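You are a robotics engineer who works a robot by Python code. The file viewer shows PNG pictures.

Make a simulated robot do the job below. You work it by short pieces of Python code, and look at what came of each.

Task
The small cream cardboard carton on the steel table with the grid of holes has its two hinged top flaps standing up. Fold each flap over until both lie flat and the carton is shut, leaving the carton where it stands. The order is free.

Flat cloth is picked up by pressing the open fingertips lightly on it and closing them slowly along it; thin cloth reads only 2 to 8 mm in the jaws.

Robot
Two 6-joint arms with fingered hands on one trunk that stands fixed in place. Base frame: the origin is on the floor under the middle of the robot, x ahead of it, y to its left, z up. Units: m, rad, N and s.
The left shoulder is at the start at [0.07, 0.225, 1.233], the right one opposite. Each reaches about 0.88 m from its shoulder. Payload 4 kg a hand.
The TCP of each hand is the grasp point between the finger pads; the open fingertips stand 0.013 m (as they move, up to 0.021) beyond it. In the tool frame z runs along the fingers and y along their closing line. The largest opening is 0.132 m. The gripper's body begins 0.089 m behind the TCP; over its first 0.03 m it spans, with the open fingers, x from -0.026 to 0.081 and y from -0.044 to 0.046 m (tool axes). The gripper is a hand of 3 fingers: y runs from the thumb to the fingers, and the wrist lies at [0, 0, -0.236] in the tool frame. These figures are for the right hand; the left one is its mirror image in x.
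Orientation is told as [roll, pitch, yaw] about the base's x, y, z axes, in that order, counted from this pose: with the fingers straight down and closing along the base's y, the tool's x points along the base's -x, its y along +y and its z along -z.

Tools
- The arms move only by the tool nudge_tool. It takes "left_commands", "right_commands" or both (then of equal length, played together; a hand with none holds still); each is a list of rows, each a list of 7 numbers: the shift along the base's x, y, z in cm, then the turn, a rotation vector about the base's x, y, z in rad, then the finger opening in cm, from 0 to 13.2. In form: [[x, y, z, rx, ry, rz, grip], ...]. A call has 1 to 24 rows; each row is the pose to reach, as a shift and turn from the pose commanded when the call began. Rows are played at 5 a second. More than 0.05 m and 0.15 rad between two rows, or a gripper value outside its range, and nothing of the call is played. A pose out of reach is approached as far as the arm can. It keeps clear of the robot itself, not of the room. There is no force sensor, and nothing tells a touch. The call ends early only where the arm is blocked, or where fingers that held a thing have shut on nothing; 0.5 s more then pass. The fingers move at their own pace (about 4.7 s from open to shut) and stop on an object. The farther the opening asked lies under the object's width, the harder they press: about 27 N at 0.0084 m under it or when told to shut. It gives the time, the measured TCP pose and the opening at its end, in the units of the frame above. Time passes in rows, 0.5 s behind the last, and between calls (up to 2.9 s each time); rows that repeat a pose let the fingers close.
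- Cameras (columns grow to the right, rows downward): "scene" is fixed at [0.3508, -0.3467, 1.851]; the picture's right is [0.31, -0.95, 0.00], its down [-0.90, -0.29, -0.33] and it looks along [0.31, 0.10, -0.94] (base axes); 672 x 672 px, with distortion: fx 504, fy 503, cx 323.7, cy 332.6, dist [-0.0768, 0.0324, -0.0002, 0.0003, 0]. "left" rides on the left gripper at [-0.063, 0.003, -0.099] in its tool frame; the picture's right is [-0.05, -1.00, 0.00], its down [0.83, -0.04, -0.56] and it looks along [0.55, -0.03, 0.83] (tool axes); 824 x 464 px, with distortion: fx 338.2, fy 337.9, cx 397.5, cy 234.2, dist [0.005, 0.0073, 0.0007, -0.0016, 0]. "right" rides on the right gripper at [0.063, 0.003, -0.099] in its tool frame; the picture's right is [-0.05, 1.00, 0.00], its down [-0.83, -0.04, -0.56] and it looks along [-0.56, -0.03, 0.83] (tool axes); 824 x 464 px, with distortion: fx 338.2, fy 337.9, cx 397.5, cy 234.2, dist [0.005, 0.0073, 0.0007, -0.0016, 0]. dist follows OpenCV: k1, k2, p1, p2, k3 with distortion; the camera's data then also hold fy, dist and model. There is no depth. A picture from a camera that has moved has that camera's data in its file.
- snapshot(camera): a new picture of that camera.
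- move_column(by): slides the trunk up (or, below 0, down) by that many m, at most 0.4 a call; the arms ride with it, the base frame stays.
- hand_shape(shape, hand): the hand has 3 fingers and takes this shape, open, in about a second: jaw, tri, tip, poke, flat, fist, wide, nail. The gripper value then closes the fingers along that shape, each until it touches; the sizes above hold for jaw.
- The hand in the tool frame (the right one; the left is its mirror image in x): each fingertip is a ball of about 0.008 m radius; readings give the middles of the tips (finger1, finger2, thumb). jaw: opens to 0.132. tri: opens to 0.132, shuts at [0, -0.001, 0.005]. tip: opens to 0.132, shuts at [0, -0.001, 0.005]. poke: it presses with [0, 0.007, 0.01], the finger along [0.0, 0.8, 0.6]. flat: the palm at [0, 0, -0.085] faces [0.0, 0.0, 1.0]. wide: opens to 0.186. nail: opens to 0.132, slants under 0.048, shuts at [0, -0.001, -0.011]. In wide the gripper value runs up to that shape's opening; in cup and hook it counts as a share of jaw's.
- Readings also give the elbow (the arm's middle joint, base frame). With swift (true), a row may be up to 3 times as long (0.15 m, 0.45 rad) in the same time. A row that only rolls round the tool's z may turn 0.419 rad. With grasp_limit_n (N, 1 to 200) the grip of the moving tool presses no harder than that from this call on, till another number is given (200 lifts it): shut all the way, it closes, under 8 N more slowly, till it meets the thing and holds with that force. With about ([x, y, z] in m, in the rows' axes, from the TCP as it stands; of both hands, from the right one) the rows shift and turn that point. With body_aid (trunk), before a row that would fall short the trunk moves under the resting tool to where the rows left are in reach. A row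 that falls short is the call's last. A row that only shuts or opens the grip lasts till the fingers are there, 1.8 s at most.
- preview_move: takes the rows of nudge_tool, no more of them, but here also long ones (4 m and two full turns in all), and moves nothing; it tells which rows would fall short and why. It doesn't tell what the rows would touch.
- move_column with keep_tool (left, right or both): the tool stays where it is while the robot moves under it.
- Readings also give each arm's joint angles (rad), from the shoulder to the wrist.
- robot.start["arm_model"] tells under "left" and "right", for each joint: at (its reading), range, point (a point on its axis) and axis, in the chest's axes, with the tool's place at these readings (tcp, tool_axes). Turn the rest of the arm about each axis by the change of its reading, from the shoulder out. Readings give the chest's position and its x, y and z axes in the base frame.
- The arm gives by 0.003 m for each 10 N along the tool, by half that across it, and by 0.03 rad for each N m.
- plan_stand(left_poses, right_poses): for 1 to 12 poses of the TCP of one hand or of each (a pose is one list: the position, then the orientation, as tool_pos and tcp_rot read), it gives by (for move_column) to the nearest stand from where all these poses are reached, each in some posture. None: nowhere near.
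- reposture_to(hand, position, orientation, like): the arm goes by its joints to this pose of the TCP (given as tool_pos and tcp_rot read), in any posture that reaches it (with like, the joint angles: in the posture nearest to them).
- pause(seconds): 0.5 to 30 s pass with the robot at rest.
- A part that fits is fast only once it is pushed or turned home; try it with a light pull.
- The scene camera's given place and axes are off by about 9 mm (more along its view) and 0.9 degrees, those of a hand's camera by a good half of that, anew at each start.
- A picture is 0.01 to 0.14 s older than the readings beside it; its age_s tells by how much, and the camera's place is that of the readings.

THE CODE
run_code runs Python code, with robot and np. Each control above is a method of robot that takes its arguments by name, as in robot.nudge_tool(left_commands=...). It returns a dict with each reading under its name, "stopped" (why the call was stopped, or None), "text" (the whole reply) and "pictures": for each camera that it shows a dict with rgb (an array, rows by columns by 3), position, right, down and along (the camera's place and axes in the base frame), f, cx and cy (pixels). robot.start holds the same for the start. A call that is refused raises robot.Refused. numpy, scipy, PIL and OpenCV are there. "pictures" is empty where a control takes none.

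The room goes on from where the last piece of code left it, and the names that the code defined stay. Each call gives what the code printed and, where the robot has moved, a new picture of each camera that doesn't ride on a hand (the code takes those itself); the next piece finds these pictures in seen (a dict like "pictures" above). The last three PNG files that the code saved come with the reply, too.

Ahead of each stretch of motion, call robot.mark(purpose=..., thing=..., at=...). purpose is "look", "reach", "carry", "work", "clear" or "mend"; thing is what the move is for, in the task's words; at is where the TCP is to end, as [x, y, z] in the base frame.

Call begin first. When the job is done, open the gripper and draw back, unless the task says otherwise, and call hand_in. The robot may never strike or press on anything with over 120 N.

Request:
begin()

```text
The code runs in /workdir/runs/start0.
time_s: 0.0
left_tool_pos: [0.6598, 0.2257, 1.0758]
left_tcp_rot: [0.003, 0.001, 0.001]
left_width: 0.1319
left_shape: jaw
left_fingertips: [[-0.0124, 0.0733, 0.0056], [0.0127, 0.0733, 0.0046], [0.0, -0.0744, 0.004]]
left_joint angles: [2.299, 0.0, 0.0, 1.141, -0.002, -1.138, 1.573]
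left_elbow: [0.3298, 0.2259, 1.4204]
right_tool_pos: [0.6603, -0.2254, 1.1114]
right_tcp_rot: [-0.001, 0.003, 0.001]
right_width: 0.1318
right_shape: jaw
right_fingertips: [[0.0122, 0.0738, 0.0052], [-0.0124, 0.074, 0.0048], [0.0002, -0.075, 0.0033]]
right_joint angles: [2.337, 0.0, 0.0, 1.094, 0.0, -1.223, -1.571]
right_elbow: [0.3216, -0.2258, 1.4327]
trunk travel left (down, up): [-0.766, 0.074]
chest position: [0.0247, -0.0008, 1.2322]
chest axes: [[0.9998, 0.0, -0.0193], [0.0, 1.0, 0.0], [0.0193, 0.0, 0.9998]]
at 0 s; pictures: scene
```

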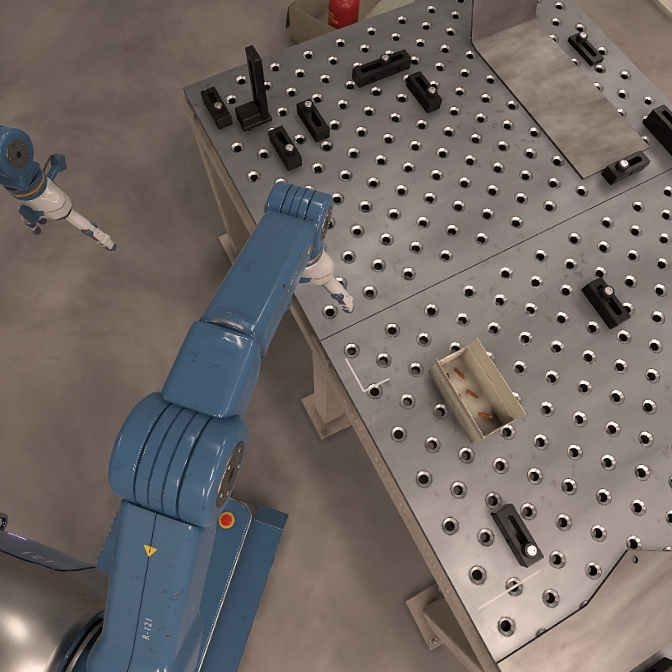

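```python
from PIL import Image
import cv2
print(robot.start.keys())
P={}
for c in ['scene','left','right']:
    r=robot.snapshot(camera=c)
    P[c]=r['pictures'][c]
    print(c,{k:v for k,v in P[c].items() if k!='rgb'})
Image.fromarray(P['right']['rgb']).save('r.png')
Image.fromarray(P['left']['rgb']).save('l.png')
Image.fromarray(P['scene']['rgb'][320:460,410:550]).resize((980,980),Image.BICUBIC).save('s.png')
print(robot.start['arm_model'])
```

```text
dict_keys(['stopped', 'text', 'time_s', 'left_tool_pos', 'left_tcp_rot', 'left_width', 'left_shape', 'left_fingertips', 'left_joint angles', 'left_elbow', 'right_tool_pos', 'right_tcp_rot', 'right_width', 'right_shape', 'right_fingertips', 'right_joint angles', 'right_elbow', 'trunk travel left (down, up)', 'chest position', 'chest axes', 'pictures', 'arm_model'])
scene {'position': array([ 0.3508, -0.3467,  1.851 ]), 'right': array([ 0.3089, -0.9511,  0.    ]), 'down': array([-0.8979, -0.2916, -0.3299]), 'along': array([ 0.3138,  0.1019, -0.944 ]), 'f': 504.0, 'cx': 323.7, 'cy': 332.6, 'fy': 503.0, 'dist': array([-0.0768,  0.0324, -0.0002,  0.0003,  0.    ]), 'model': 'radial', 'age_s': 0.035}
left {'position': array([0.7205, 0.2293, 1.1754]), 'right': array([ 0.0527, -0.9986, -0.0019]), 'down': array([-0.8306, -0.045 ,  0.555 ]), 'along': array([-0.5543, -0.0276, -0.8318]), 'f': 338.2, 'cx': 397.5, 'cy': 234.2, 'fy': 337.9, 'dist': array([ 0.005 ,  0.0073,  0.0007, -0.0016,  0.    ]), 'model': 'radial', 'age_s': 0.029}
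right {'position': array([ 0.5982, -0.2215,  1.2107]), 'right': array([ 0.0516,  0.9986, -0.001 ]), 'down': array([ 0.8311, -0.0425,  0.5546]), 'along': array([ 0.5539, -0.0296, -0.8321]), 'f': 338.2, 'cx': 397.5, 'cy': 234.2, 'fy': 337.9, 'dist': array([ 0.005 ,  0.0073,  0.0007, -0.0016,  0.    ]), 'model': 'radial', 'age_s': 0.021}
{'left': {'at': [2.29912, -0.00017, 0.0, 1.14145, -0.0014, -1.1383, 1.57254], 'range': [[-1.15192, 2.96706], [-0.40143, 2.56563], [0.0, 0.0], [0.03491, 2.51327], [-2.86234, 2.86234], [-2.00713, 2.00713], [-3.00197, 3.00197]], 'point': [[0.0461, 0.155, 0.0013], [0.0461, 0.225, 0.0013], [0.1171, 0.225, 0.0671], [0.3031, 0.2249, 0.1987], [0.4084, 0.2249, 0.1874], [0.6077, 0.2249, 0.1046], [0.6098, 0.225, 0.0496]], 'axis': [[0.0, -1.0, 0.0], [-0.6799, 0.0, 0.7333], [0.0, 0.0, 0.0], [0.0001, 1.0, 0.0001], [-0.9234, 0.0001, 0.3837], [-0.0006, -1.0, -0.0014], [-0.0386, -0.0014, 0.9993]], 'slides': [False, False, False, False, False, False, False], 'tcp': [0.6168, 0.2252, -0.1316], 'tool_axes': [[-0.9993, -0.0011, -0.0386], [-0.0011, 1.0, 0.0013], [0.0386, 0.0014, -0.9993]]}, 'right': {'at': [2.33717, -0.00017, 0.0, 1.09502, -0.00017, -1.22382, -1.57027], 'range': [[-1.15192, 2.96706], [-0.40143, 2.56563], [0.0, 0.0], [0.03491, 2.51327], [-2.86234, 2.86234], [-2.00713, 2.00713], [-3.00197, 3.00197]], 'point': [[0.0461, -0.155, 0.0013], [0.0461, -0.225, 0.0013], [0.1145, -0.225, 0.0698], [0.2954, -0.2249, 0.2083], [0.4013, -0.2249, 0.206], [0.6069, -0.2249, 0.1402], [0.6089, -0.2249, 0.0853]], 'axis': [[0.0, -1.0, 0.0], [0.7074, 0.0, -0.7068], [0.0, 0.0, 0.0], [-0.0002, 1.0, -0.0001], [0.9525, 0.0001, -0.3044], [0.0002, -1.0, 0.0002], [0.0377, -0.0002, -0.9993]], 'slides': [False, False, False, False, False, False, False], 'tcp': [0.6158, -0.225, -0.0959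], 'tool_axes': [[-0.9993, 0.0004, -0.0377], [0.0004, 1.0, -0.0002], [0.0377, -0.0002, -0.9993]]}}
at 0 s; pictures: r.png, l.png, s.png
```

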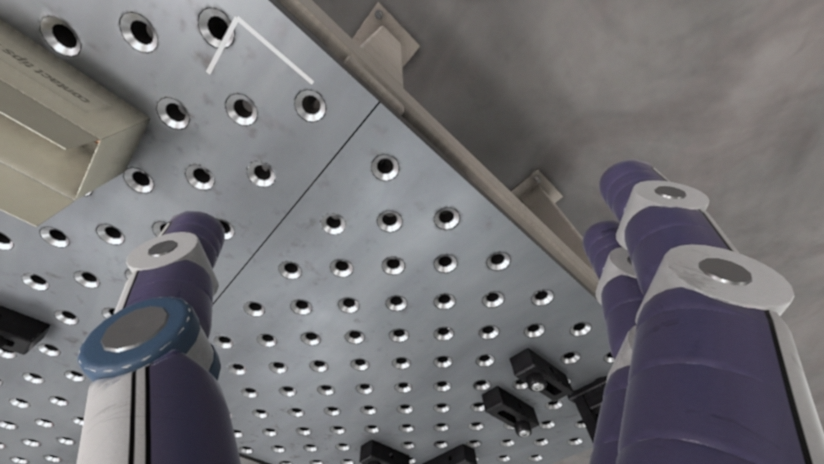

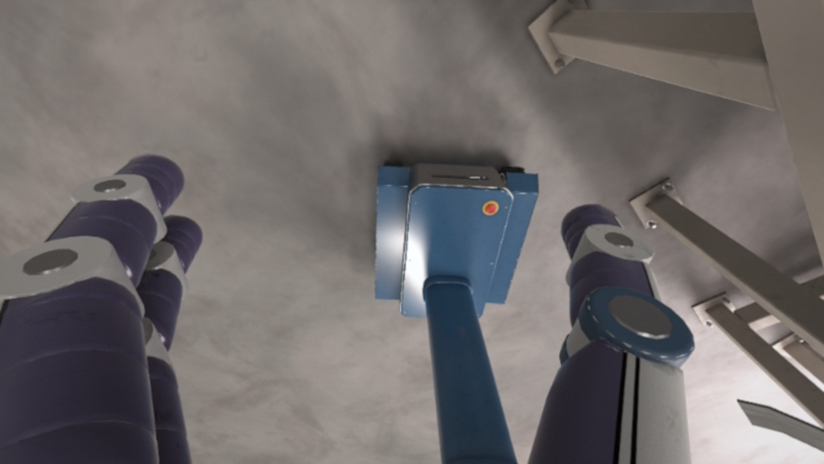

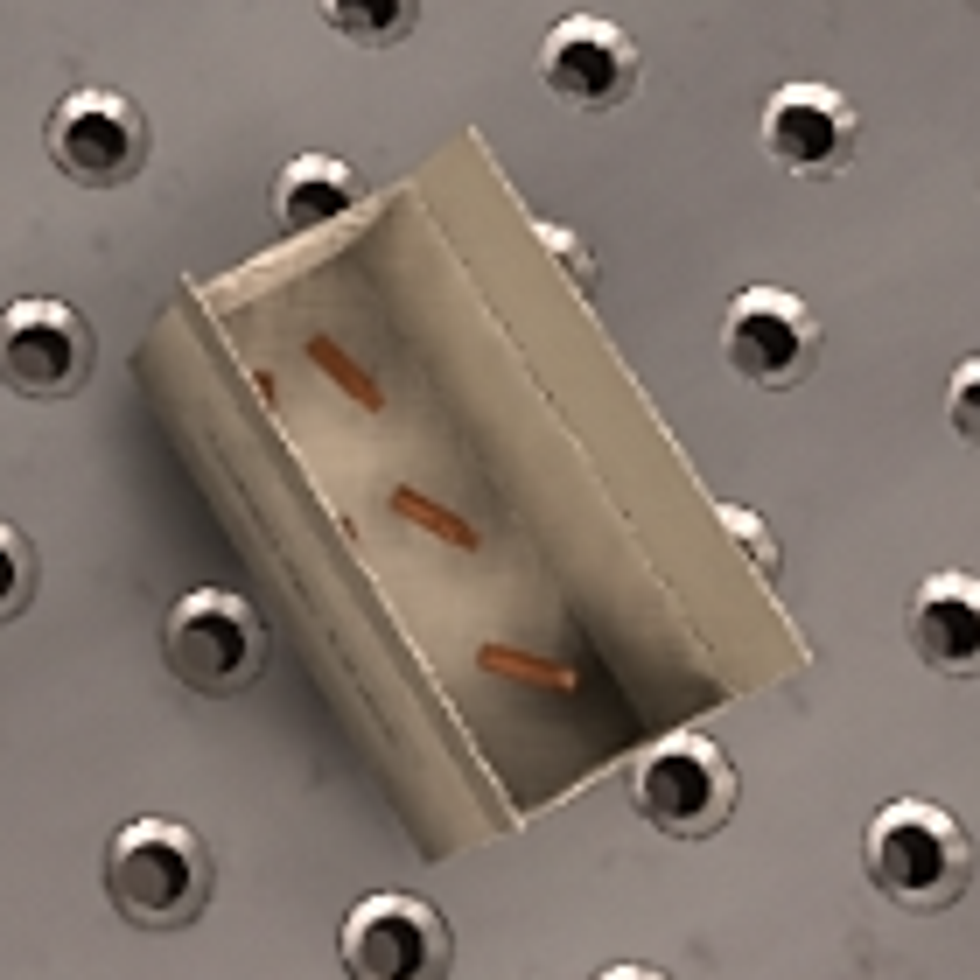

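```python
def ray(cam,uv):
    K=np.array([[cam['f'],0,cam['cx']],[0,cam['fy'],cam['cy']],[0,0,1]])
    p=cv2.undistortPoints(np.array([[uv]],float),K,cam['dist'])[0,0]
    d=cam['right']*p[0]+cam['down']*p[1]+cam['along']
    return np.array(cam['position']),d/np.linalg.norm(d)
def proj(cam,X):
    K=np.array([[cam['f'],0,cam['cx']],[0,cam['fy'],cam['cy']],[0,0,1]])
    X=np.atleast_2d(X)-cam['position']
    Xc=np.stack([X@cam['right'],X@cam['down'],X@cam['along']],1)
    return cv2.projectPoints(Xc,np.zeros(3),np.zeros(3),K,cam['dist'])[0][:,0]
def tri(obs):
    A=np.zeros((3,3));b=np.zeros(3);R=[]
    for cam,uv in obs:
        o,d=ray(cam,uv);M=np.eye(3)-np.outer(d,d);A+=M;b+=M@o;R.append((o,M))
    X=np.linalg.solve(A,b)
    return X,[np.linalg.norm(M@(X-o)) for o,M in R]
def onz(cam,uv,z):
    o,d=ray(cam,uv);return o+d*(z-o[2])/d[2]
np.set_printoptions(precision=4,suppress=True)
pairs=[((311,105),(351,350)),((216,28),(374,391)),((385,167),(330,311)),((241,109),(383,360)),((173,112),(415,369)),((261,174),(392,329)),((200,177),(423,339)),((138,180),(455,348)),((139,32),(407,401)),((61,36),(440,411))]
for a,b in pairs: print(tri([(P['right'],a),(P['scene'],b)]))
Image.fromarray(P['right']['rgb'][0:250,0:250]).resize((1000,1000),Image.BICUBIC).save('r.png')
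Image.fromarray(P['scene']['rgb']).resize((1344,1344),Image.BICUBIC).save('s.png')
```

```text
(array([ 0.6653, -0.3071,  0.8679]), [np.float64(0.006411412425812801), np.float64(0.006411412425812894)])
(array([ 0.5989, -0.3771,  0.8625]), [np.float64(0.006928613716918302), np.float64(0.006928613716918398)])
(array([ 0.7197, -0.2411,  0.9018]), [np.float64(0.004937621977621541), np.float64(0.004937621977621192)])
(array([ 0.6648, -0.3747,  0.8703]), [np.float64(0.00673507466163765), np.float64(0.006735074661637445)])
(array([ 0.6654, -0.4411,  0.8706]), [np.float64(0.005726440286564003), np.float64(0.005726440286564181)])
(array([ 0.7302, -0.3723,  0.8786]), [np.float64(0.005099173888238474), np.float64(0.005099173888238258)])
(array([ 0.731 , -0.4389,  0.8752]), [np.float64(0.005857102733948819), np.float64(0.005857102733948541)])
(array([ 0.7324, -0.5067,  0.8737]), [np.float64(0.005315159497233004), np.float64(0.005315159497233258)])
(array([ 0.5992, -0.4447,  0.8635]), [np.float64(0.0065664893167916814), np.float64(0.006566489316791436)])
(array([ 0.5997, -0.512 ,  0.8644]), [np.float64(0.0066026122207945145), np.float64(0.006602612220794559)])
at 0 s; pictures: r.png, s.png
```

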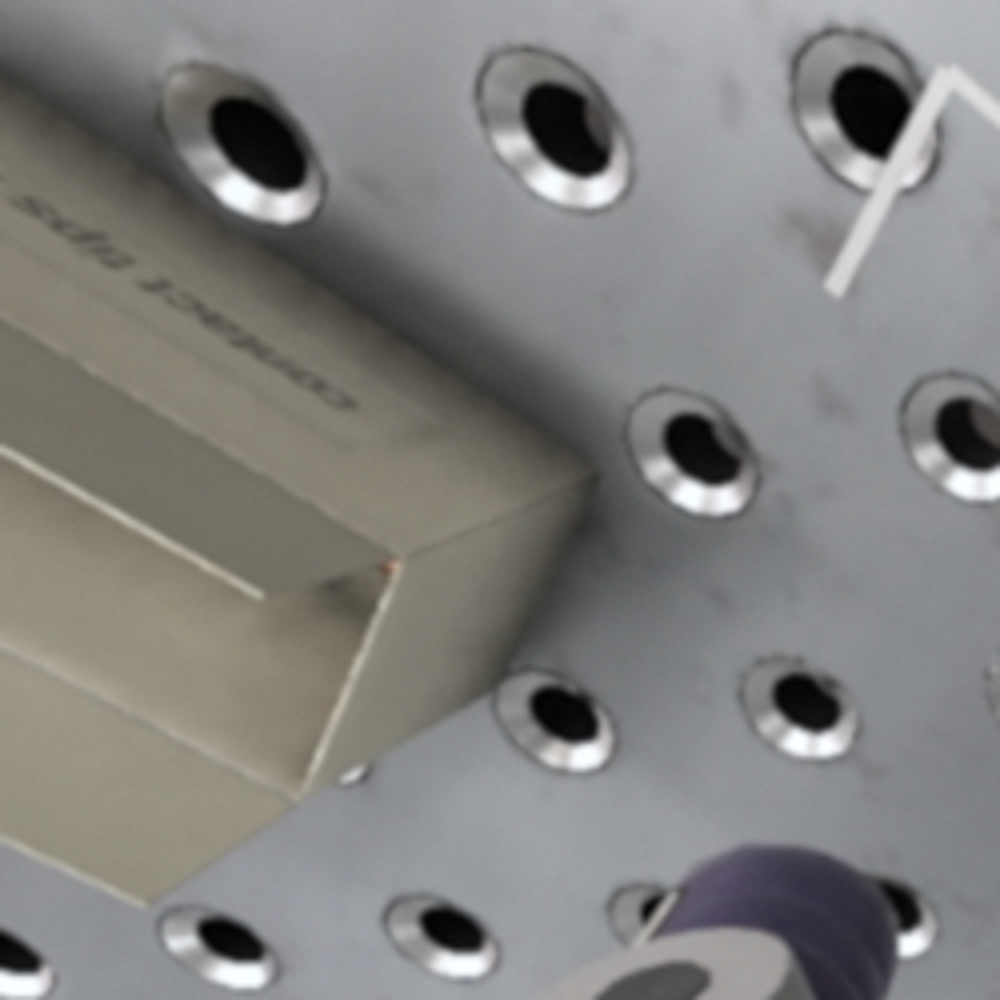

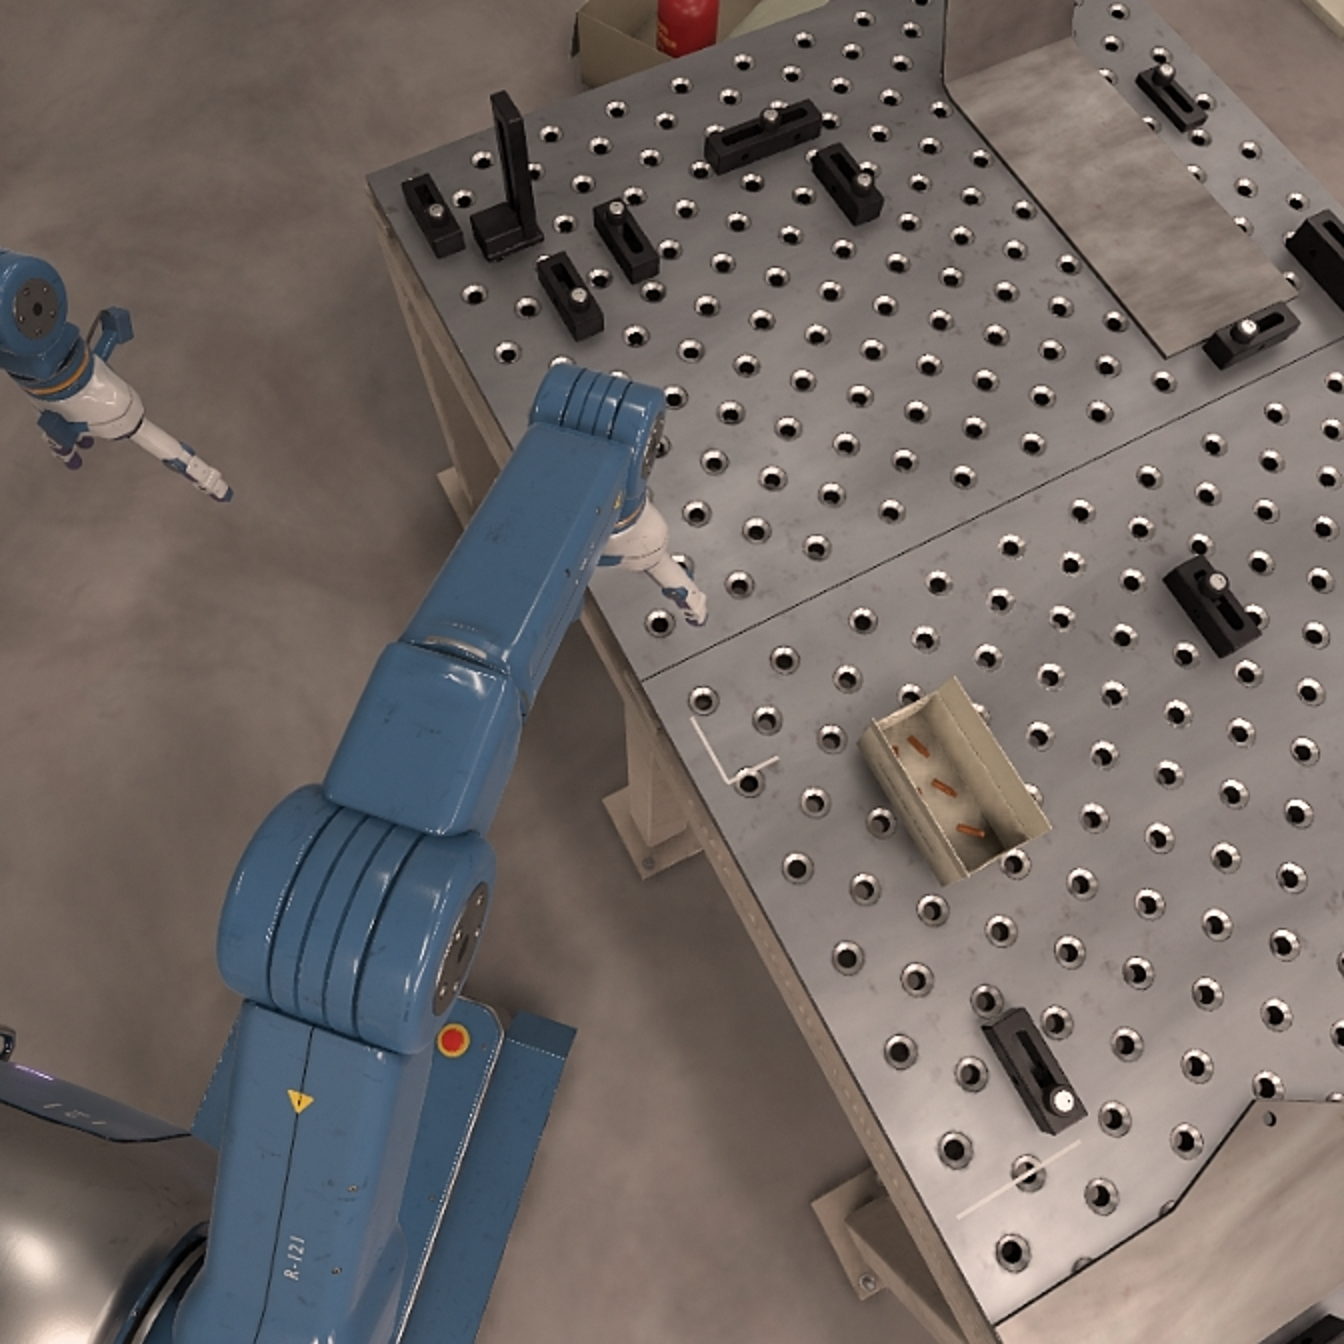

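```python
for a,b in pairs: print(onz(P['scene'],b,0.87),onz(P['right'],a,0.87))
def s2(u,v): return (410+(u+.5)/7-.5,320+(v+.5)/7-.5)
def r2(u,v): return ((u+.5)/4-.5,(v+.5)/4-.5)
pts={'near_bot':((130,362),(598,476)),'near_flap':((186,274),(265,598)),'far_hinge':((411,187),(300,797)),'far_flap':((472,127),(147,907))}
for k,(a,b) in pts.items(): print(k,tri([(P['scene'],s2(*a)),(P['right'],r2(*b))]))
Image.fromarray(P['right']['rgb']).resize((1648,928),Image.BICUBIC).save('r.png')
```

```text
[ 0.6583 -0.3053  0.87  ] [ 0.6711 -0.309   0.87  ]
[ 0.5907 -0.3738  0.87  ] [ 0.6048 -0.3775  0.87  ]
[ 0.7266 -0.2385  0.87  ] [ 0.738  -0.2425  0.87  ]
[ 0.658  -0.3733  0.87  ] [ 0.6715 -0.3772  0.87  ]
[ 0.6597 -0.44    0.87  ] [ 0.6713 -0.4435  0.87  ]
[ 0.7281 -0.3728  0.87  ] [ 0.7393 -0.3767  0.87  ]
[ 0.7267 -0.4395  0.87  ] [ 0.7395 -0.4434  0.87  ]
[ 0.7282 -0.5072  0.87  ] [ 0.7397 -0.5112  0.87  ]
[ 0.5913 -0.4415  0.87  ] [ 0.605  -0.4439  0.87  ]
[ 0.5919 -0.5088  0.87  ] [ 0.6057 -0.5108  0.87  ]
near_bot (array([ 0.6702, -0.4678,  0.8688]), [np.float64(0.006377832458322305), np.float64(0.006377832458322299)])
near_flap (array([ 0.6655, -0.463 ,  0.97  ]), [np.float64(0.00625059205314565), np.float64(0.006250592053145579)])
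far_hinge (array([ 0.7219, -0.5205,  0.9334]), [np.float64(0.006388318759488049), np.float64(0.006388318759487959)])
far_flap (array([ 0.7281, -0.5251,  0.9707]), [np.float64(0.00591722906865489), np.float64(0.0059172290686547195)])
at 0 s; pictures: r.png
```

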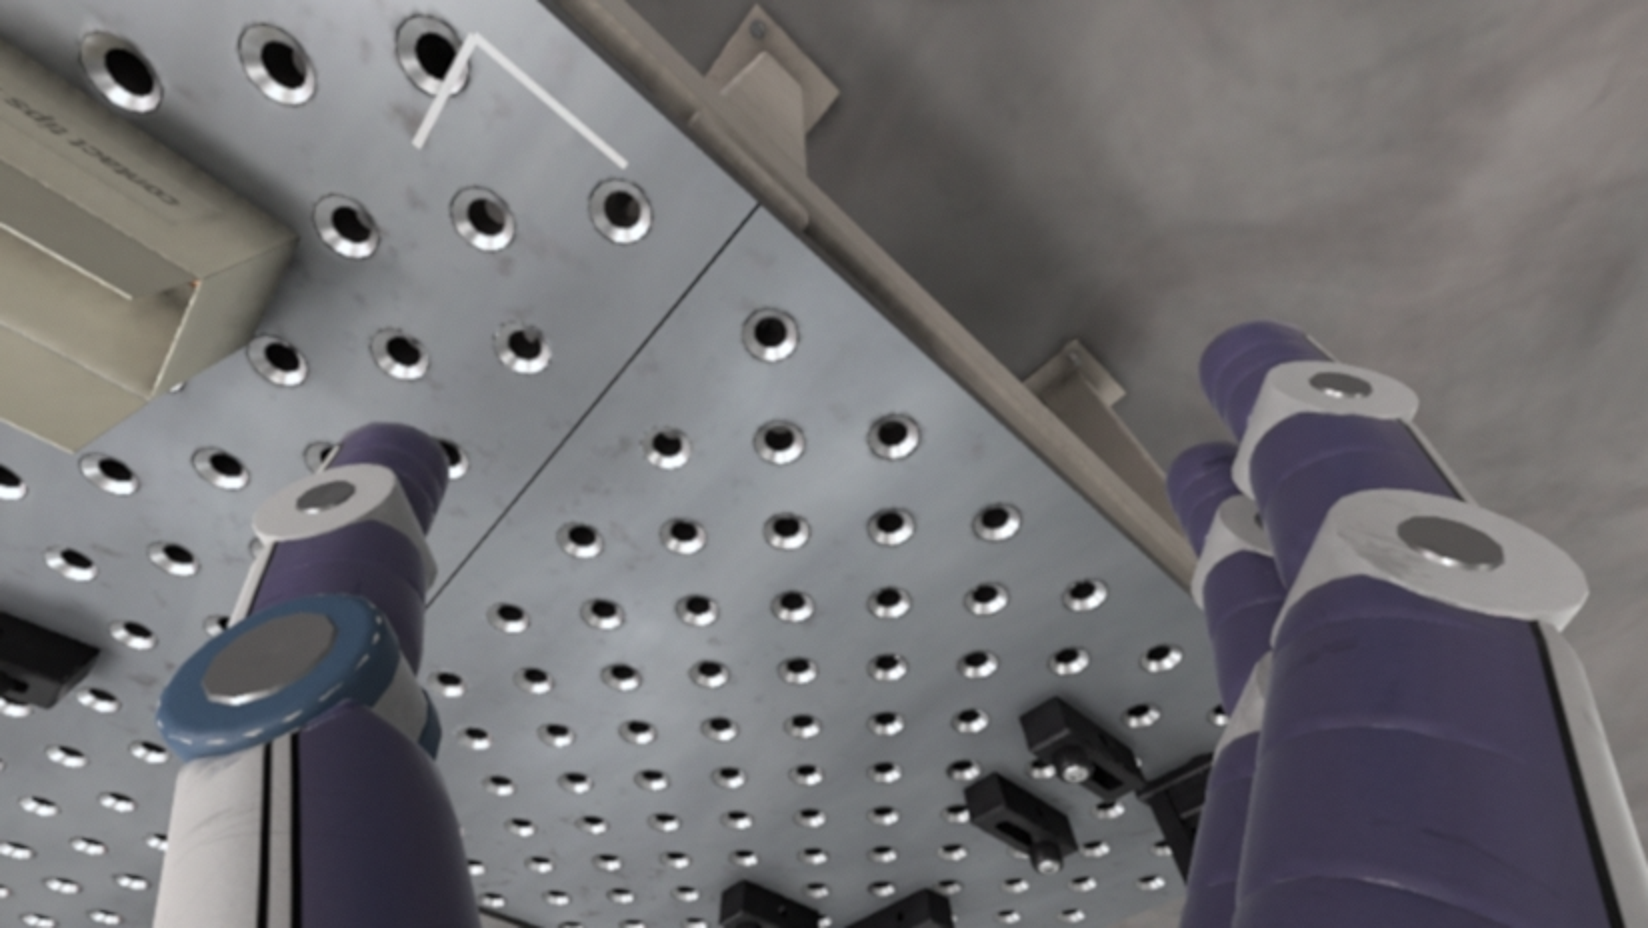

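```python
from scipy.optimize import least_squares
from scipy.spatial.transform import Rotation as Rot
def adj(cam,e):
    # e: shift and rotation in the camera's own axes
    A=np.stack([cam['right'],cam['down'],cam['along']],1)
    A2=A@Rot.from_rotvec(e[3:]).as_matrix()
    c=dict(cam);c['position']=cam['position']+A@e[:3];c['right'],c['down'],c['along']=A2.T
    return c
def boxpts(b):
    cx,cy,yaw,zt,L,W,H,F,an,af=b
    u=np.array([np.cos(yaw),np.sin(yaw),0]);v=np.array([-np.sin(yaw),np.cos(yaw),0]);z=np.array([0,0,1.]);c=np.array([cx,cy,zt])
    D={}
    for e,se in (('A',1),('B',-1)):
        for s,ss,a in (('n',1,an),('f',-1,af)):
            p=c+se*L/2*u+ss*W/2*v
            D[e+s+'b']=p;D[e+s+'h']=p+H*z;D[e+s+'t']=p+H*z+F*(np.sin(a)*z-ss*np.cos(a)*v)
    return D
sc_box={'Anb':s2(130,362),'Ant':s2(186,274),'Afh':s2(411,187),'Aft':s2(472,127),'Bnb':s2(430,864),'Bnt':s2(523,829),'Bft':s2(811,657),'Bfh':s2(738,700)}
r_box={'Anb':r2(598,476),'Ant':r2(265,598),'Afh':r2(300,799),'Aft':r2(147,907),'Anh':r2(402,558)}
hp=[(((a[0]+.5)/2-.5,(a[1]+.5)/2-.5),((b[0]+.5)/2-.5,(b[1]+.5)/2-.5)) for a,b in [((620,211),(703,700)),((433,56),(749,782)),((770,335),(660,623)),((482,218),(767,719)),((346,226),(831,738)),((523,349),(784,659)),((400,354),(847,677)),((277,64),(815,801)),((120,72),(881,821)),((667,449),(739,584)),((581,540),(817,547)),((683,537),(757,530)),((786,532),(697,512)),((509,618),(891,510)),((602,614),(832,494)),((697,611),(773,477)),((793,607),(714,461)),((221,469),(987,655)),((110,473),(1051,674)),((174,558),(1061,617)),((70,564),(1124,635)),((448,685),(963,476)),((534,681),(904,460)),((621,677),(846,444)),((709,674),(788,428)),((797,670),(731,412))]]
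def res(x):
    es,er,b=x[:6],x[6:12],x[12:22]
    S=adj(P['scene'],es);R=adj(P['right'],er);D=boxpts(b);r=[]
    for k,uv in sc_box.items(): r+=list((proj(S,D[k])[0]-uv)/0.5)
    for k,uv in r_box.items(): r+=list((proj(R,D[k])[0]-uv)/0.8)
    for a,s in hp: r+=list((proj(S,onz(R,a,b[3]))[0]-s)/0.6)
    r+=list(es[:3]/np.array([.005,.005,.009]))+list(es[3:]/.009)+list(er[:3]/.003)+list(er[3:]/.005)
    return np.array(r)
x0=np.r_[np.zeros(12),0.645,-0.545,0.78,0.87,0.14,0.075,0.064,0.037,1.75,1.75]
sol=least_squares(res,x0,x_scale=0.01);X=sol.x
print(X[:6],X[6:12],X[12:],sol.cost,np.sqrt(np.diag(np.linalg.inv(sol.jac.T@sol.jac)))[12:])
```

```text
[ 0.0028 -0.0069 -0.0006  0.0009  0.0058  0.002 ] [ 0.0001 -0.0026 -0.0007 -0.0026 -0.0015 -0.0012] [ 0.6444 -0.5584  0.7851  0.8647  0.1635  0.0757  0.0647  0.0373  1.7451
  1.7933] 14.158742337558191 [0.0035 0.0053 0.0055 0.0064 0.0023 0.0013 0.0013 0.001  0.021  0.0335]
at 0 s; pictures: none, as the robot has not moved
```

```python
R0=np.diag([-1.,1,-1])
def Rtool(rpy): return Rot.from_euler('xyz',rpy).as_matrix()@R0
def rpy_of(R): return Rot.from_matrix(R@R0.T).as_euler('xyz')
B=X[12:22].copy()
def frame(B):
    yaw=B[2];return np.array([B[0],B[1],B[3]+B[6]]),np.array([np.cos(yaw),np.sin(yaw),0]),np.array([-np.sin(yaw),np.cos(yaw),0]),np.array([0,0,1.])
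C,U,V,Z=frame(B)
def Rwant(la,lc,yaw=None):
    yaw=B[2] if yaw is None else yaw
    # la: lean with wrist toward -U ; lc: wrist toward +V
    return (Rot.from_rotvec(-U*lc)*Rot.from_rotvec(-V*la)*Rot.from_rotvec(Z*yaw)).as_matrix()@R0
cur_p=np.array(robot.start['right_tool_pos']);cur_R=Rtool([0,0,0])
def row(p,R,g): return [*map(float,(np.array(p)-cur_p)*100),*map(float,Rot.from_matrix(R@cur_R.T).as_rotvec()),float(g*100)]
for la,lc,du in [(0,0,0),(0.2,0,0),(0.35,0,0),(0.35,0.05,0),(0.2,0.1,0),(0,0.1,0),(0,0.15,0),(0.35,0,-0.02),(0.5,0,0)]:
    R=Rwant(la,lc)
    r=robot.preview_move(right_commands=[row(C+du*U+Z*h,R,0.11) for h in (0.1,0.04,0.01)])
    print(la,lc,du,R[:,2],r['text'])
```

```text
0 0 0 [ 0.  0. -1.] right hand would fall short: row 1, 2, 3 (row 1: the arm is stretched; short by 0.048 m and 0.105 rad; no clear posture reaches the last pose from here; it does with the tool turned by [-0.367, -0.367, 0.0] rad about the base axes; with body_aid the robot looks for a place from which the rows are in reach)
right fingertips at the last pose, as now bent (base frame): [[0.582, -0.514, 0.936], [0.599, -0.497, 0.936], [0.696, -0.611, 0.937]]
0.2 0 0 [ 0.1405  0.1404 -0.9801] right hand would fall short: row 1, 2, 3 (row 1: the arm is stretched; short by 0.016 m and 0.035 rad; no clear posture reaches the last pose from here; it does with the tool turned by [-0.175, -0.175, -0.052] rad about the base axes; with body_aid the robot looks for a place from which the rows are in reach)
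right fingertips at the last pose, as now bent (base frame): [[0.583, -0.513, 0.934], [0.599, -0.497, 0.938], [0.696, -0.61, 0.937]]
0.35 0 0 [ 0.2425  0.2424 -0.9394] right hand would fall short: row 1, 2, 3 (row 1: joint 6 at its end (1 is at the shoulder); short by 0.004 m and 0.017 rad; no clear posture reaches the last pose from here; it does with the tool turned by [-0.349, -0.349, -0.175] rad about the base axes; with body_aid the robot looks for a place from which the rows are in reach)
right fingertips at the last pose, as now bent (base frame): [[0.583, -0.512, 0.932], [0.599, -0.496, 0.94], [0.697, -0.61, 0.937]]
0.35 0.05 0 [ 0.2757  0.2092 -0.9382] right hand would fall short: row 1, 2, 3 (row 1: joint 6 at its end (1 is at the shoulder); short by 0.007 m and 0.017 rad; another posture of the arm reaches the last pose; with body_aid the robot looks for a place from which the rows are in reach)
right fingertips at the last pose, as now bent (base frame): [[0.584, -0.513, 0.928], [0.6, -0.496, 0.937], [0.697, -0.61, 0.941]]
0.2 0.1 0 [ 0.2097  0.0712 -0.9752] every row is in reach
right fingertips at the last pose, as now bent (base frame): [[0.583, -0.514, 0.926], [0.6, -0.497, 0.931], [0.696, -0.61, 0.944]]
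0 0.1 0 [ 0.0706 -0.0706 -0.995 ] every row is in reach
right fingertips at the last pose, as now bent (base frame): [[0.582, -0.515, 0.928], [0.599, -0.498, 0.929], [0.696, -0.611, 0.944]]
0 0.15 0 [ 0.1056 -0.1057 -0.9888] every row is in reach
right fingertips at the last pose, as now bent (base frame): [[0.583, -0.515, 0.925], [0.6, -0.498, 0.925], [0.695, -0.611, 0.948]]
0.35 0 -0.02 [ 0.2425  0.2424 -0.9394] right hand would fall short: row 1, 2, 3 (row 1: joint 6 at its end (1 is at the shoulder); short by 0.012 m and 0.035 rad; the last pose is in reach with the trunk moved by -0.1 m; with body_aid the robot looks for a place from which the rows are in reach)
right fingertips at the last pose, as now bent (base frame): [[0.569, -0.526, 0.932], [0.585, -0.511, 0.94], [0.682, -0.624, 0.937]]
0.5 0 0 [ 0.3391  0.3389 -0.8776] right hand would fall short: row 1, 2, 3 (row 1: joint 6 at its end (1 is at the shoulder); short by 0.026 m and 0.07 rad; the last pose is in reach with the trunk moved by -0.05 m; with body_aid the robot looks for a place from which the rows are in reach)
right fingertips at the last pose, as now bent (base frame): [[0.585, -0.511, 0.931], [0.599, -0.496, 0.942], [0.697, -0.61, 0.937]]
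at 0 s; pictures: scene
```

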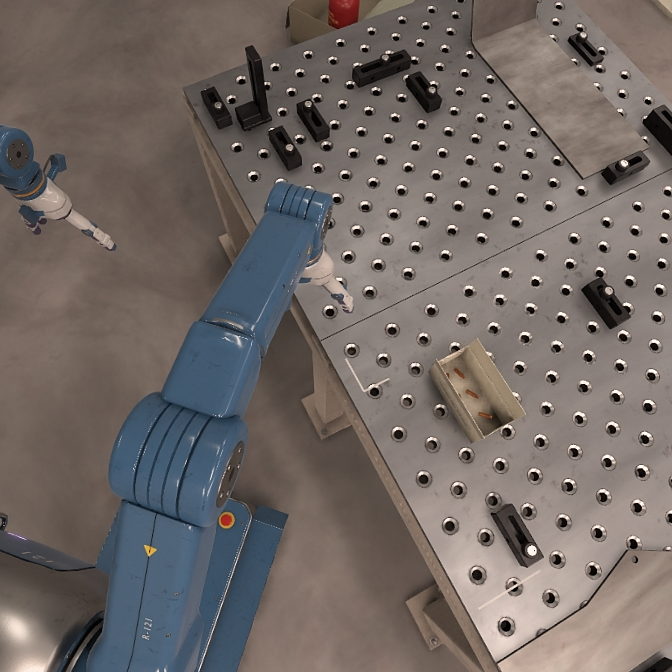

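```python
for la,lc,du in [(0.2,0.03,0),(0.2,0.05,0),(0.15,0.06,0),(0.15,0.08,0),(0.1,0.07,0),(0.25,0.06,0),(0.3,0.03,0)]:
    R=Rwant(la,lc,B[2]-np.pi)
    r=robot.preview_move(right_commands=[row(C+du*U+Z*h,R,0.11) for h in (0.1,0.04,0.01)])
    print(la,lc,du,R[:,2],r['text'])
```

```text
0.2 0.03 0 [ 0.1613  0.1197 -0.9796] right hand would fall short: row 1, 2, 3 (row 1: the arm is stretched; short by 0.008 m and 0.052 rad; no clear posture reaches the last pose from here; it does with the tool turned by [-0.175, -0.175, -0.052] rad about the base axes; with body_aid the robot looks for a place from which the rows are in reach)
right fingertips at the last pose, as now bent (base frame): [[0.704, -0.601, 0.941], [0.687, -0.618, 0.936], [0.59, -0.504, 0.935]]
0.2 0.05 0 [ 0.1751  0.1058 -0.9788] every row is in reach
right fingertips at the last pose, as now bent (base frame): [[0.704, -0.601, 0.942], [0.687, -0.618, 0.937], [0.59, -0.505, 0.933]]
0.15 0.06 0 [ 0.1476  0.0637 -0.987 ] every row is in reach
right fingertips at the last pose, as now bent (base frame): [[0.704, -0.601, 0.942], [0.687, -0.618, 0.939], [0.59, -0.505, 0.932]]
0.15 0.08 0 [ 0.1616  0.0498 -0.9856] every row is in reach
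right fingertips at the last pose, as now bent (base frame): [[0.704, -0.601, 0.944], [0.687, -0.618, 0.94], [0.59, -0.505, 0.931]]
0.1 0.07 0 [ 0.1198  0.0214 -0.9926] every row is in reach
right fingertips at the last pose, as now bent (base frame): [[0.704, -0.602, 0.942], [0.687, -0.619, 0.94], [0.59, -0.505, 0.932]]
0.25 0.06 0 [ 0.2161  0.1338 -0.9672] every row is in reach
right fingertips at the last pose, as now bent (base frame): [[0.704, -0.601, 0.943], [0.688, -0.618, 0.938], [0.59, -0.504, 0.933]]
0.3 0.03 0 [ 0.2293  0.1886 -0.9549] right hand would fall short: row 3 (row 3: the arm is stretched; short by 0.008 m and 0.0 rad; the last pose is in reach with the trunk moved by -0.05 m; with body_aid the robot looks for a place from which the rows are in reach)
right fingertips at the last pose, as now bent (base frame): [[0.704, -0.601, 0.942], [0.688, -0.618, 0.935], [0.59, -0.504, 0.935]]
at 0 s; pictures: scene
```

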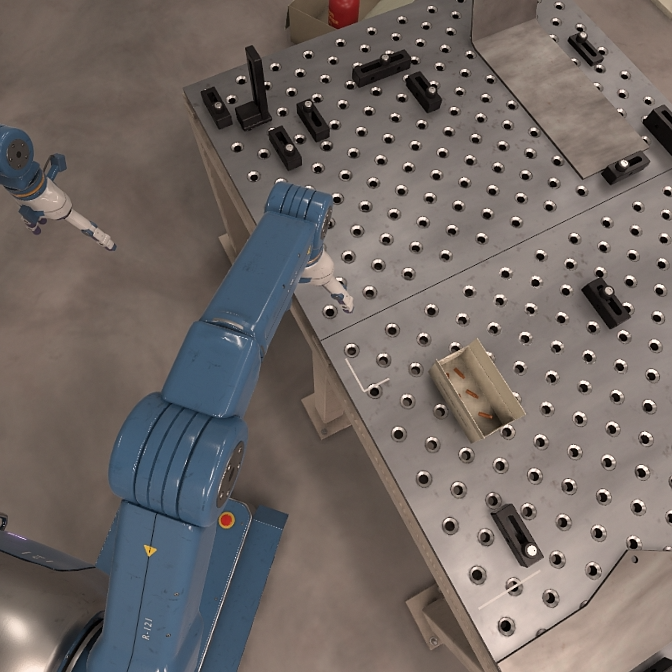

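```python
Rw=Rwant(0.15,0.07,B[2]-np.pi)
pw=C+Z*0.09
rv=Rot.from_matrix(Rw@cur_R.T).as_rotvec();print(rv)
n=20
w=np.ones(n);w[:3]=[.3,.6,.85];w[-3:]=[.85,.6,.3];s=np.cumsum(w)/w.sum()
rows=[]
for t in s:
    p=cur_p+(pw-cur_p)*np.array([t,t,t**1.5])
    rows.append(row(p,Rot.from_rotvec(rv*t).as_matrix()@cur_R,0.132-0.017*t))
pv=robot.preview_move(right_commands=rows);print(pv['text'])
if pv['text'].startswith('every row'):
    robot.mark(purpose='reach',thing='top flaps of the carton',at=list(map(float,pw)))
    r=robot.nudge_tool(right_commands=rows);print(r['text'])
    cur_p,cur_R=pw.copy(),Rw.copy()
    P['r1']=robot.snapshot(camera='right')['pictures']['right'];rd1=r
    Image.fromarray(P['r1']['rgb']).resize((1648,928),Image.BICUBIC).save('r.png')
```

```text
[ 0.2104 -0.0092 -2.3446]
every row is in reach
right fingertips at the last pose, as now bent (base frame): [[0.704, -0.601, 1.023], [0.687, -0.618, 1.019], [0.59, -0.505, 1.012]]
time_s: 4.7
left_tool_pos: [0.6598, 0.2257, 1.0758]
left_tcp_rot: [0.003, 0.003, 0.001]
left_width: 0.1319
left_shape: jaw
left_fingertips: [[-0.0124, 0.0733, 0.0056], [0.0127, 0.0733, 0.0046], [0.0, -0.0744, 0.004]]
left_joint angles: [2.295, 0.0, 0.0, 1.134, -0.002, -1.143, 1.573]
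left_elbow: [0.3295, 0.2248, 1.4246]
right_tool_pos: [0.6451, -0.558, 1.0192]
right_tcp_rot: [0.056, 0.141, -2.349]
right_width: 0.1149
right_shape: jaw
right_fingertips: [[0.0122, 0.0658, 0.0052], [-0.0117, 0.0654, 0.0048], [0.0002, -0.0667, 0.0047]]
right_joint angles: [2.032, 0.63, 0.0, 0.661, -0.136, -1.194, 0.232]
right_elbow: [0.318, -0.4149, 1.3234]
right joints allow a turn about the tool's z of: [2.793, -3.142]
trunk travel left (down, up): [-0.766, 0.074]
chest position: [0.023, -0.0002, 1.2337]
chest axes: [[0.9998, 0.0, -0.0193], [0.0, 1.0, 0.0], [0.0193, 0.0, 0.9998]]
at 5 s; pictures: scene, r.png
```

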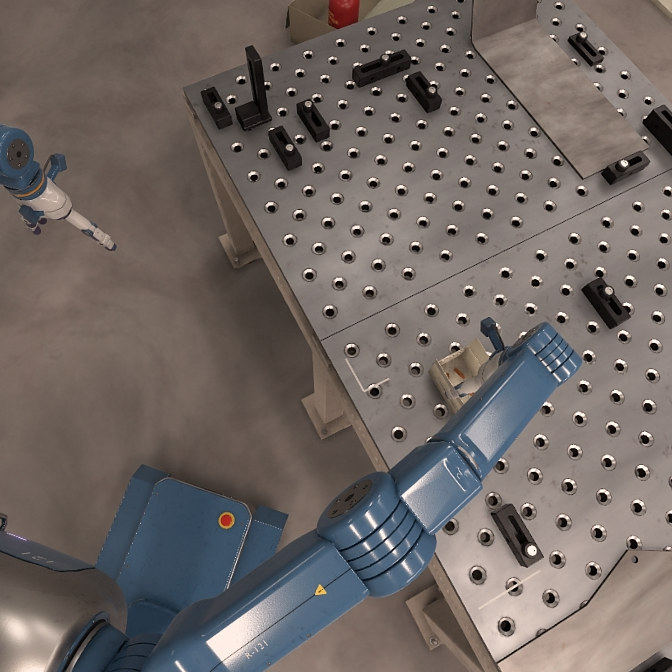

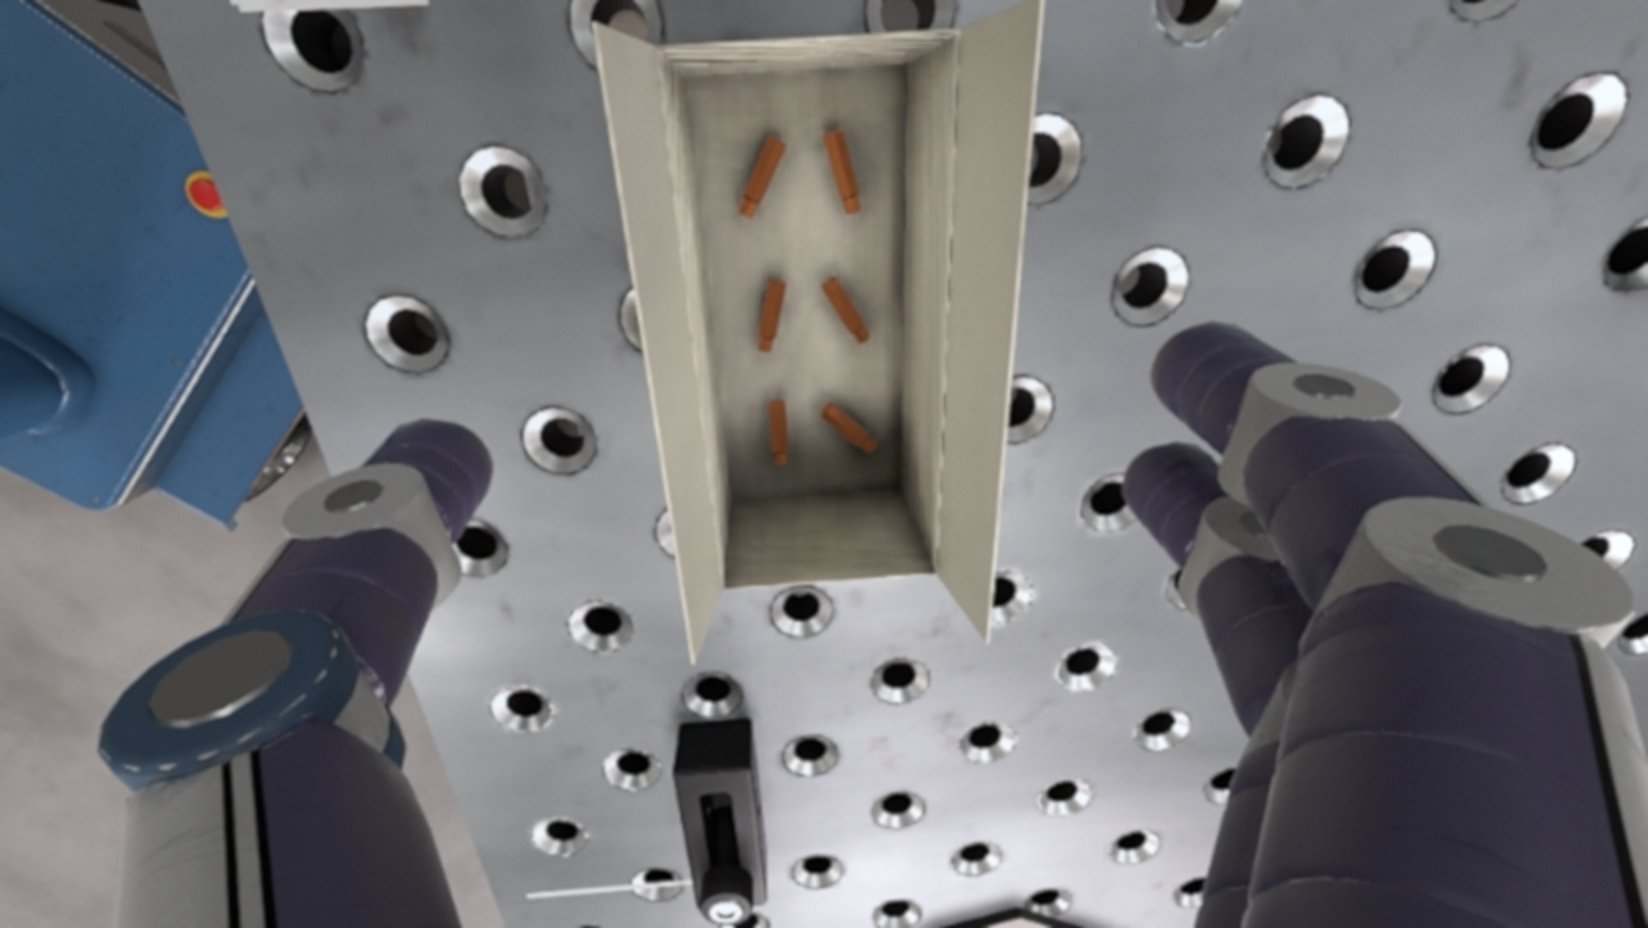

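```python
def h2(a): return ((a[0]+.5)/2-.5,(a[1]+.5)/2-.5)
im=P['r1']['rgb']
def crop(im,u,v,h=20,k=10):
    p=np.pad(im,((h,h),(h,h),(0,0)));return np.array(Image.fromarray(p[v:v+2*h,u:u+2*h]).resize((2*h*k,2*h*k),Image.BICUBIC))
cs=[(299,12),(331,23),(480,15),(520,5),(346,331),(362,293),(468,286),(494,321)]
Image.fromarray(np.vstack([np.hstack([crop(im,*c) for c in cs[:4]]),np.hstack([crop(im,*c) for c in cs[4:]])])).save('c.png')
h1=[(504,191),(407,334),(559,439),(600,626),(522,709),(801,611),(899,680),(1086,666),(1151,286),(1306,141),(1395,269),(1578,120),(1471,378),(1538,473),(632,769),(809,755),(988,742),(1161,729),(559,836),(898,809),(1065,796),(817,871),(975,858),(1135,846)]
S=adj(P['scene'],X[:6]);R1=adj(P['r1'],X[6:12])
for h in h1: print(h,np.round((proj(S,onz(R1,h2(h),B[3]))[0]+.5)*2-.5))
D=boxpts(B)
for k in D: print(k,proj(R1,D[k])[0]*2)
```

```text
(504, 191) [832. 802.]
(407, 334) [815. 867.]
(559, 439) [881. 887.]
(600, 626) [933. 977.]
(522, 709) [ 917. 1047.]
(801, 611) [1015.  929.]
(899, 680) [1082.  950.]
(1086, 666) [1161.  902.]
(1151, 286) [1052.  737.]
(1306, 141) [1063.  678.]
(1395, 269) [1125.  696.]
(1578, 120) [1134.  639.]
(1471, 378) [1188.  714.]
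(1538, 473) [1251.  733.]
(632, 769) [ 987. 1070.]
(809, 755) [1070. 1020.]
(988, 742) [1151.  970.]
(1161, 729) [1227.  923.]
(559, 836) [ 971. 1144.]
(898, 809) [1140. 1040.]
(1065, 796) [1219.  990.]
(817, 871) [1128. 1114.]
(975, 858) [1209. 1062.]
(1135, 846) [1288. 1012.]
Anb [640.559   42.5003]
Anh [597.3524   5.249 ]
Ant [520.3784 -29.8624]
Afb [873.0994  31.0541]
Afh [913.777   -9.8724]
Aft [995.3596 -51.4861]
Bnb [697.6961 489.3254]
Bnh [682.0369 575.8201]
Bnt [646.8977 649.2001]
Bfb [873.0775 477.8411]
Bfh [901.2902 560.7929]
Bft [951.837  626.7433]
at 5 s; pictures: c.png
```

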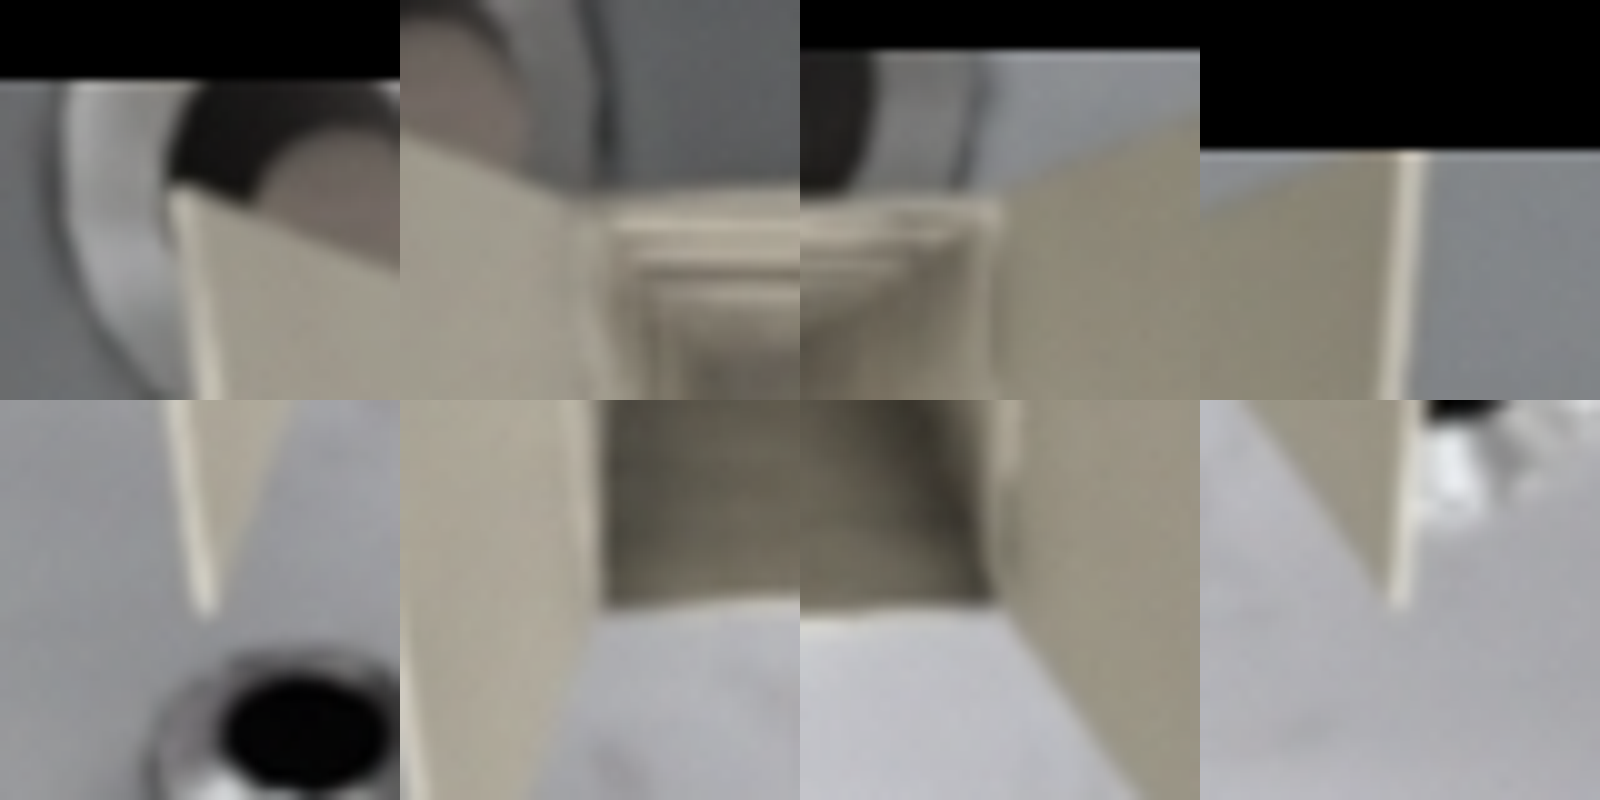

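```python
r1_box={'Ant':(296.8,10.5),'Anh':(328.5,23),'Afh':(479.8,14.5),'Bnt':(346,331.8),'Bnh':(361,294.7),'Bfh':(467.8,287),'Bft':(493.5,321.2)}
h1s=[(815,801),(797,866),(865,887),(916,979),(899,1050),(1000,930),(1069,951),(1148,903),(1039,736),(1051,675),(1113,694),(1124,635),(1177,713),(1240,732),(971,1073),(1056,1022),(1138,971),(1215,923),(955,1149),(1126,1043),(1207,993),(1114,1118),(1197,1065),(1276,1014)]
def res2(x):
    r=list(res(x[:22]));b=x[12:22]
    S=adj(P['scene'],x[:6]);R=adj(P['r1'],x[6:12]+x[22:28]);D=boxpts(b)
    for k,uv in r1_box.items(): r+=list((proj(R,D[k])[0]-uv)/0.8)
    for a,s in zip(h1,h1s): r+=list((proj(S,onz(R,h2(a),b[3]))[0]-h2(s))/0.6)
    r+=list(x[22:25]/.0007)+list(x[25:28]/.003)
    return np.array(r)
sol=least_squares(res2,np.r_[X[:22],np.zeros(6)],x_scale=0.01);X2=sol.x
print(X2[:6],X2[6:12],X2[12:22],X2[22:],sol.cost,np.sqrt(np.diag(np.linalg.inv(sol.jac.T@sol.jac)))[12:22],sep='\n')
R1=adj(P['r1'],X2[6:12])
def tips(rd): return np.array(rd['right_tool_pos'])+np.array(rd['right_fingertips'])@Rtool(rd['right_tcp_rot']).T
def overlay(cam,rd,b,k=2):
    im=cv2.resize(cam['rgb'],None,fx=k,fy=k,interpolation=cv2.INTER_CUBIC)
    f=lambda p: tuple(int(round(v)) for v in (p+.5)*k-.5)
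    for t in tips(rd):
        d=t-cam['position'];d/=np.linalg.norm(d);a=np.cross(d,[1,0,0]);a/=np.linalg.norm(a);c=np.cross(d,a)
        for th in np.linspace(0,6.28,40): cv2.circle(im,f(proj(cam,t+.008*(a*np.cos(th)+c*np.sin(th)))[0]),1,(0,255,0),-1)
    for kk,p in boxpts(b).items(): cv2.circle(im,f(proj(cam,p)[0]),3,(255,0,0),-1)
    return im
Image.fromarray(overlay(R1,rd1,X2[12:22])).save('o.png')
```

```text
[ 0.0054 -0.0034 -0.0188  0.0005  0.0075  0.0019]
[-0.0031 -0.0039  0.0005 -0.001  -0.0019 -0.0004]
[ 0.6446 -0.5715  0.7855  0.852   0.1687  0.0778  0.0675  0.0391  1.7617
  1.7673]
[-0.0001  0.0001 -0.0004 -0.001  -0.0018  0.0004]
26.938604043668605
[0.0012 0.0017 0.0047 0.0043 0.0015 0.0008 0.0008 0.0006 0.0101 0.0163]
at 5 s; pictures: o.png
```

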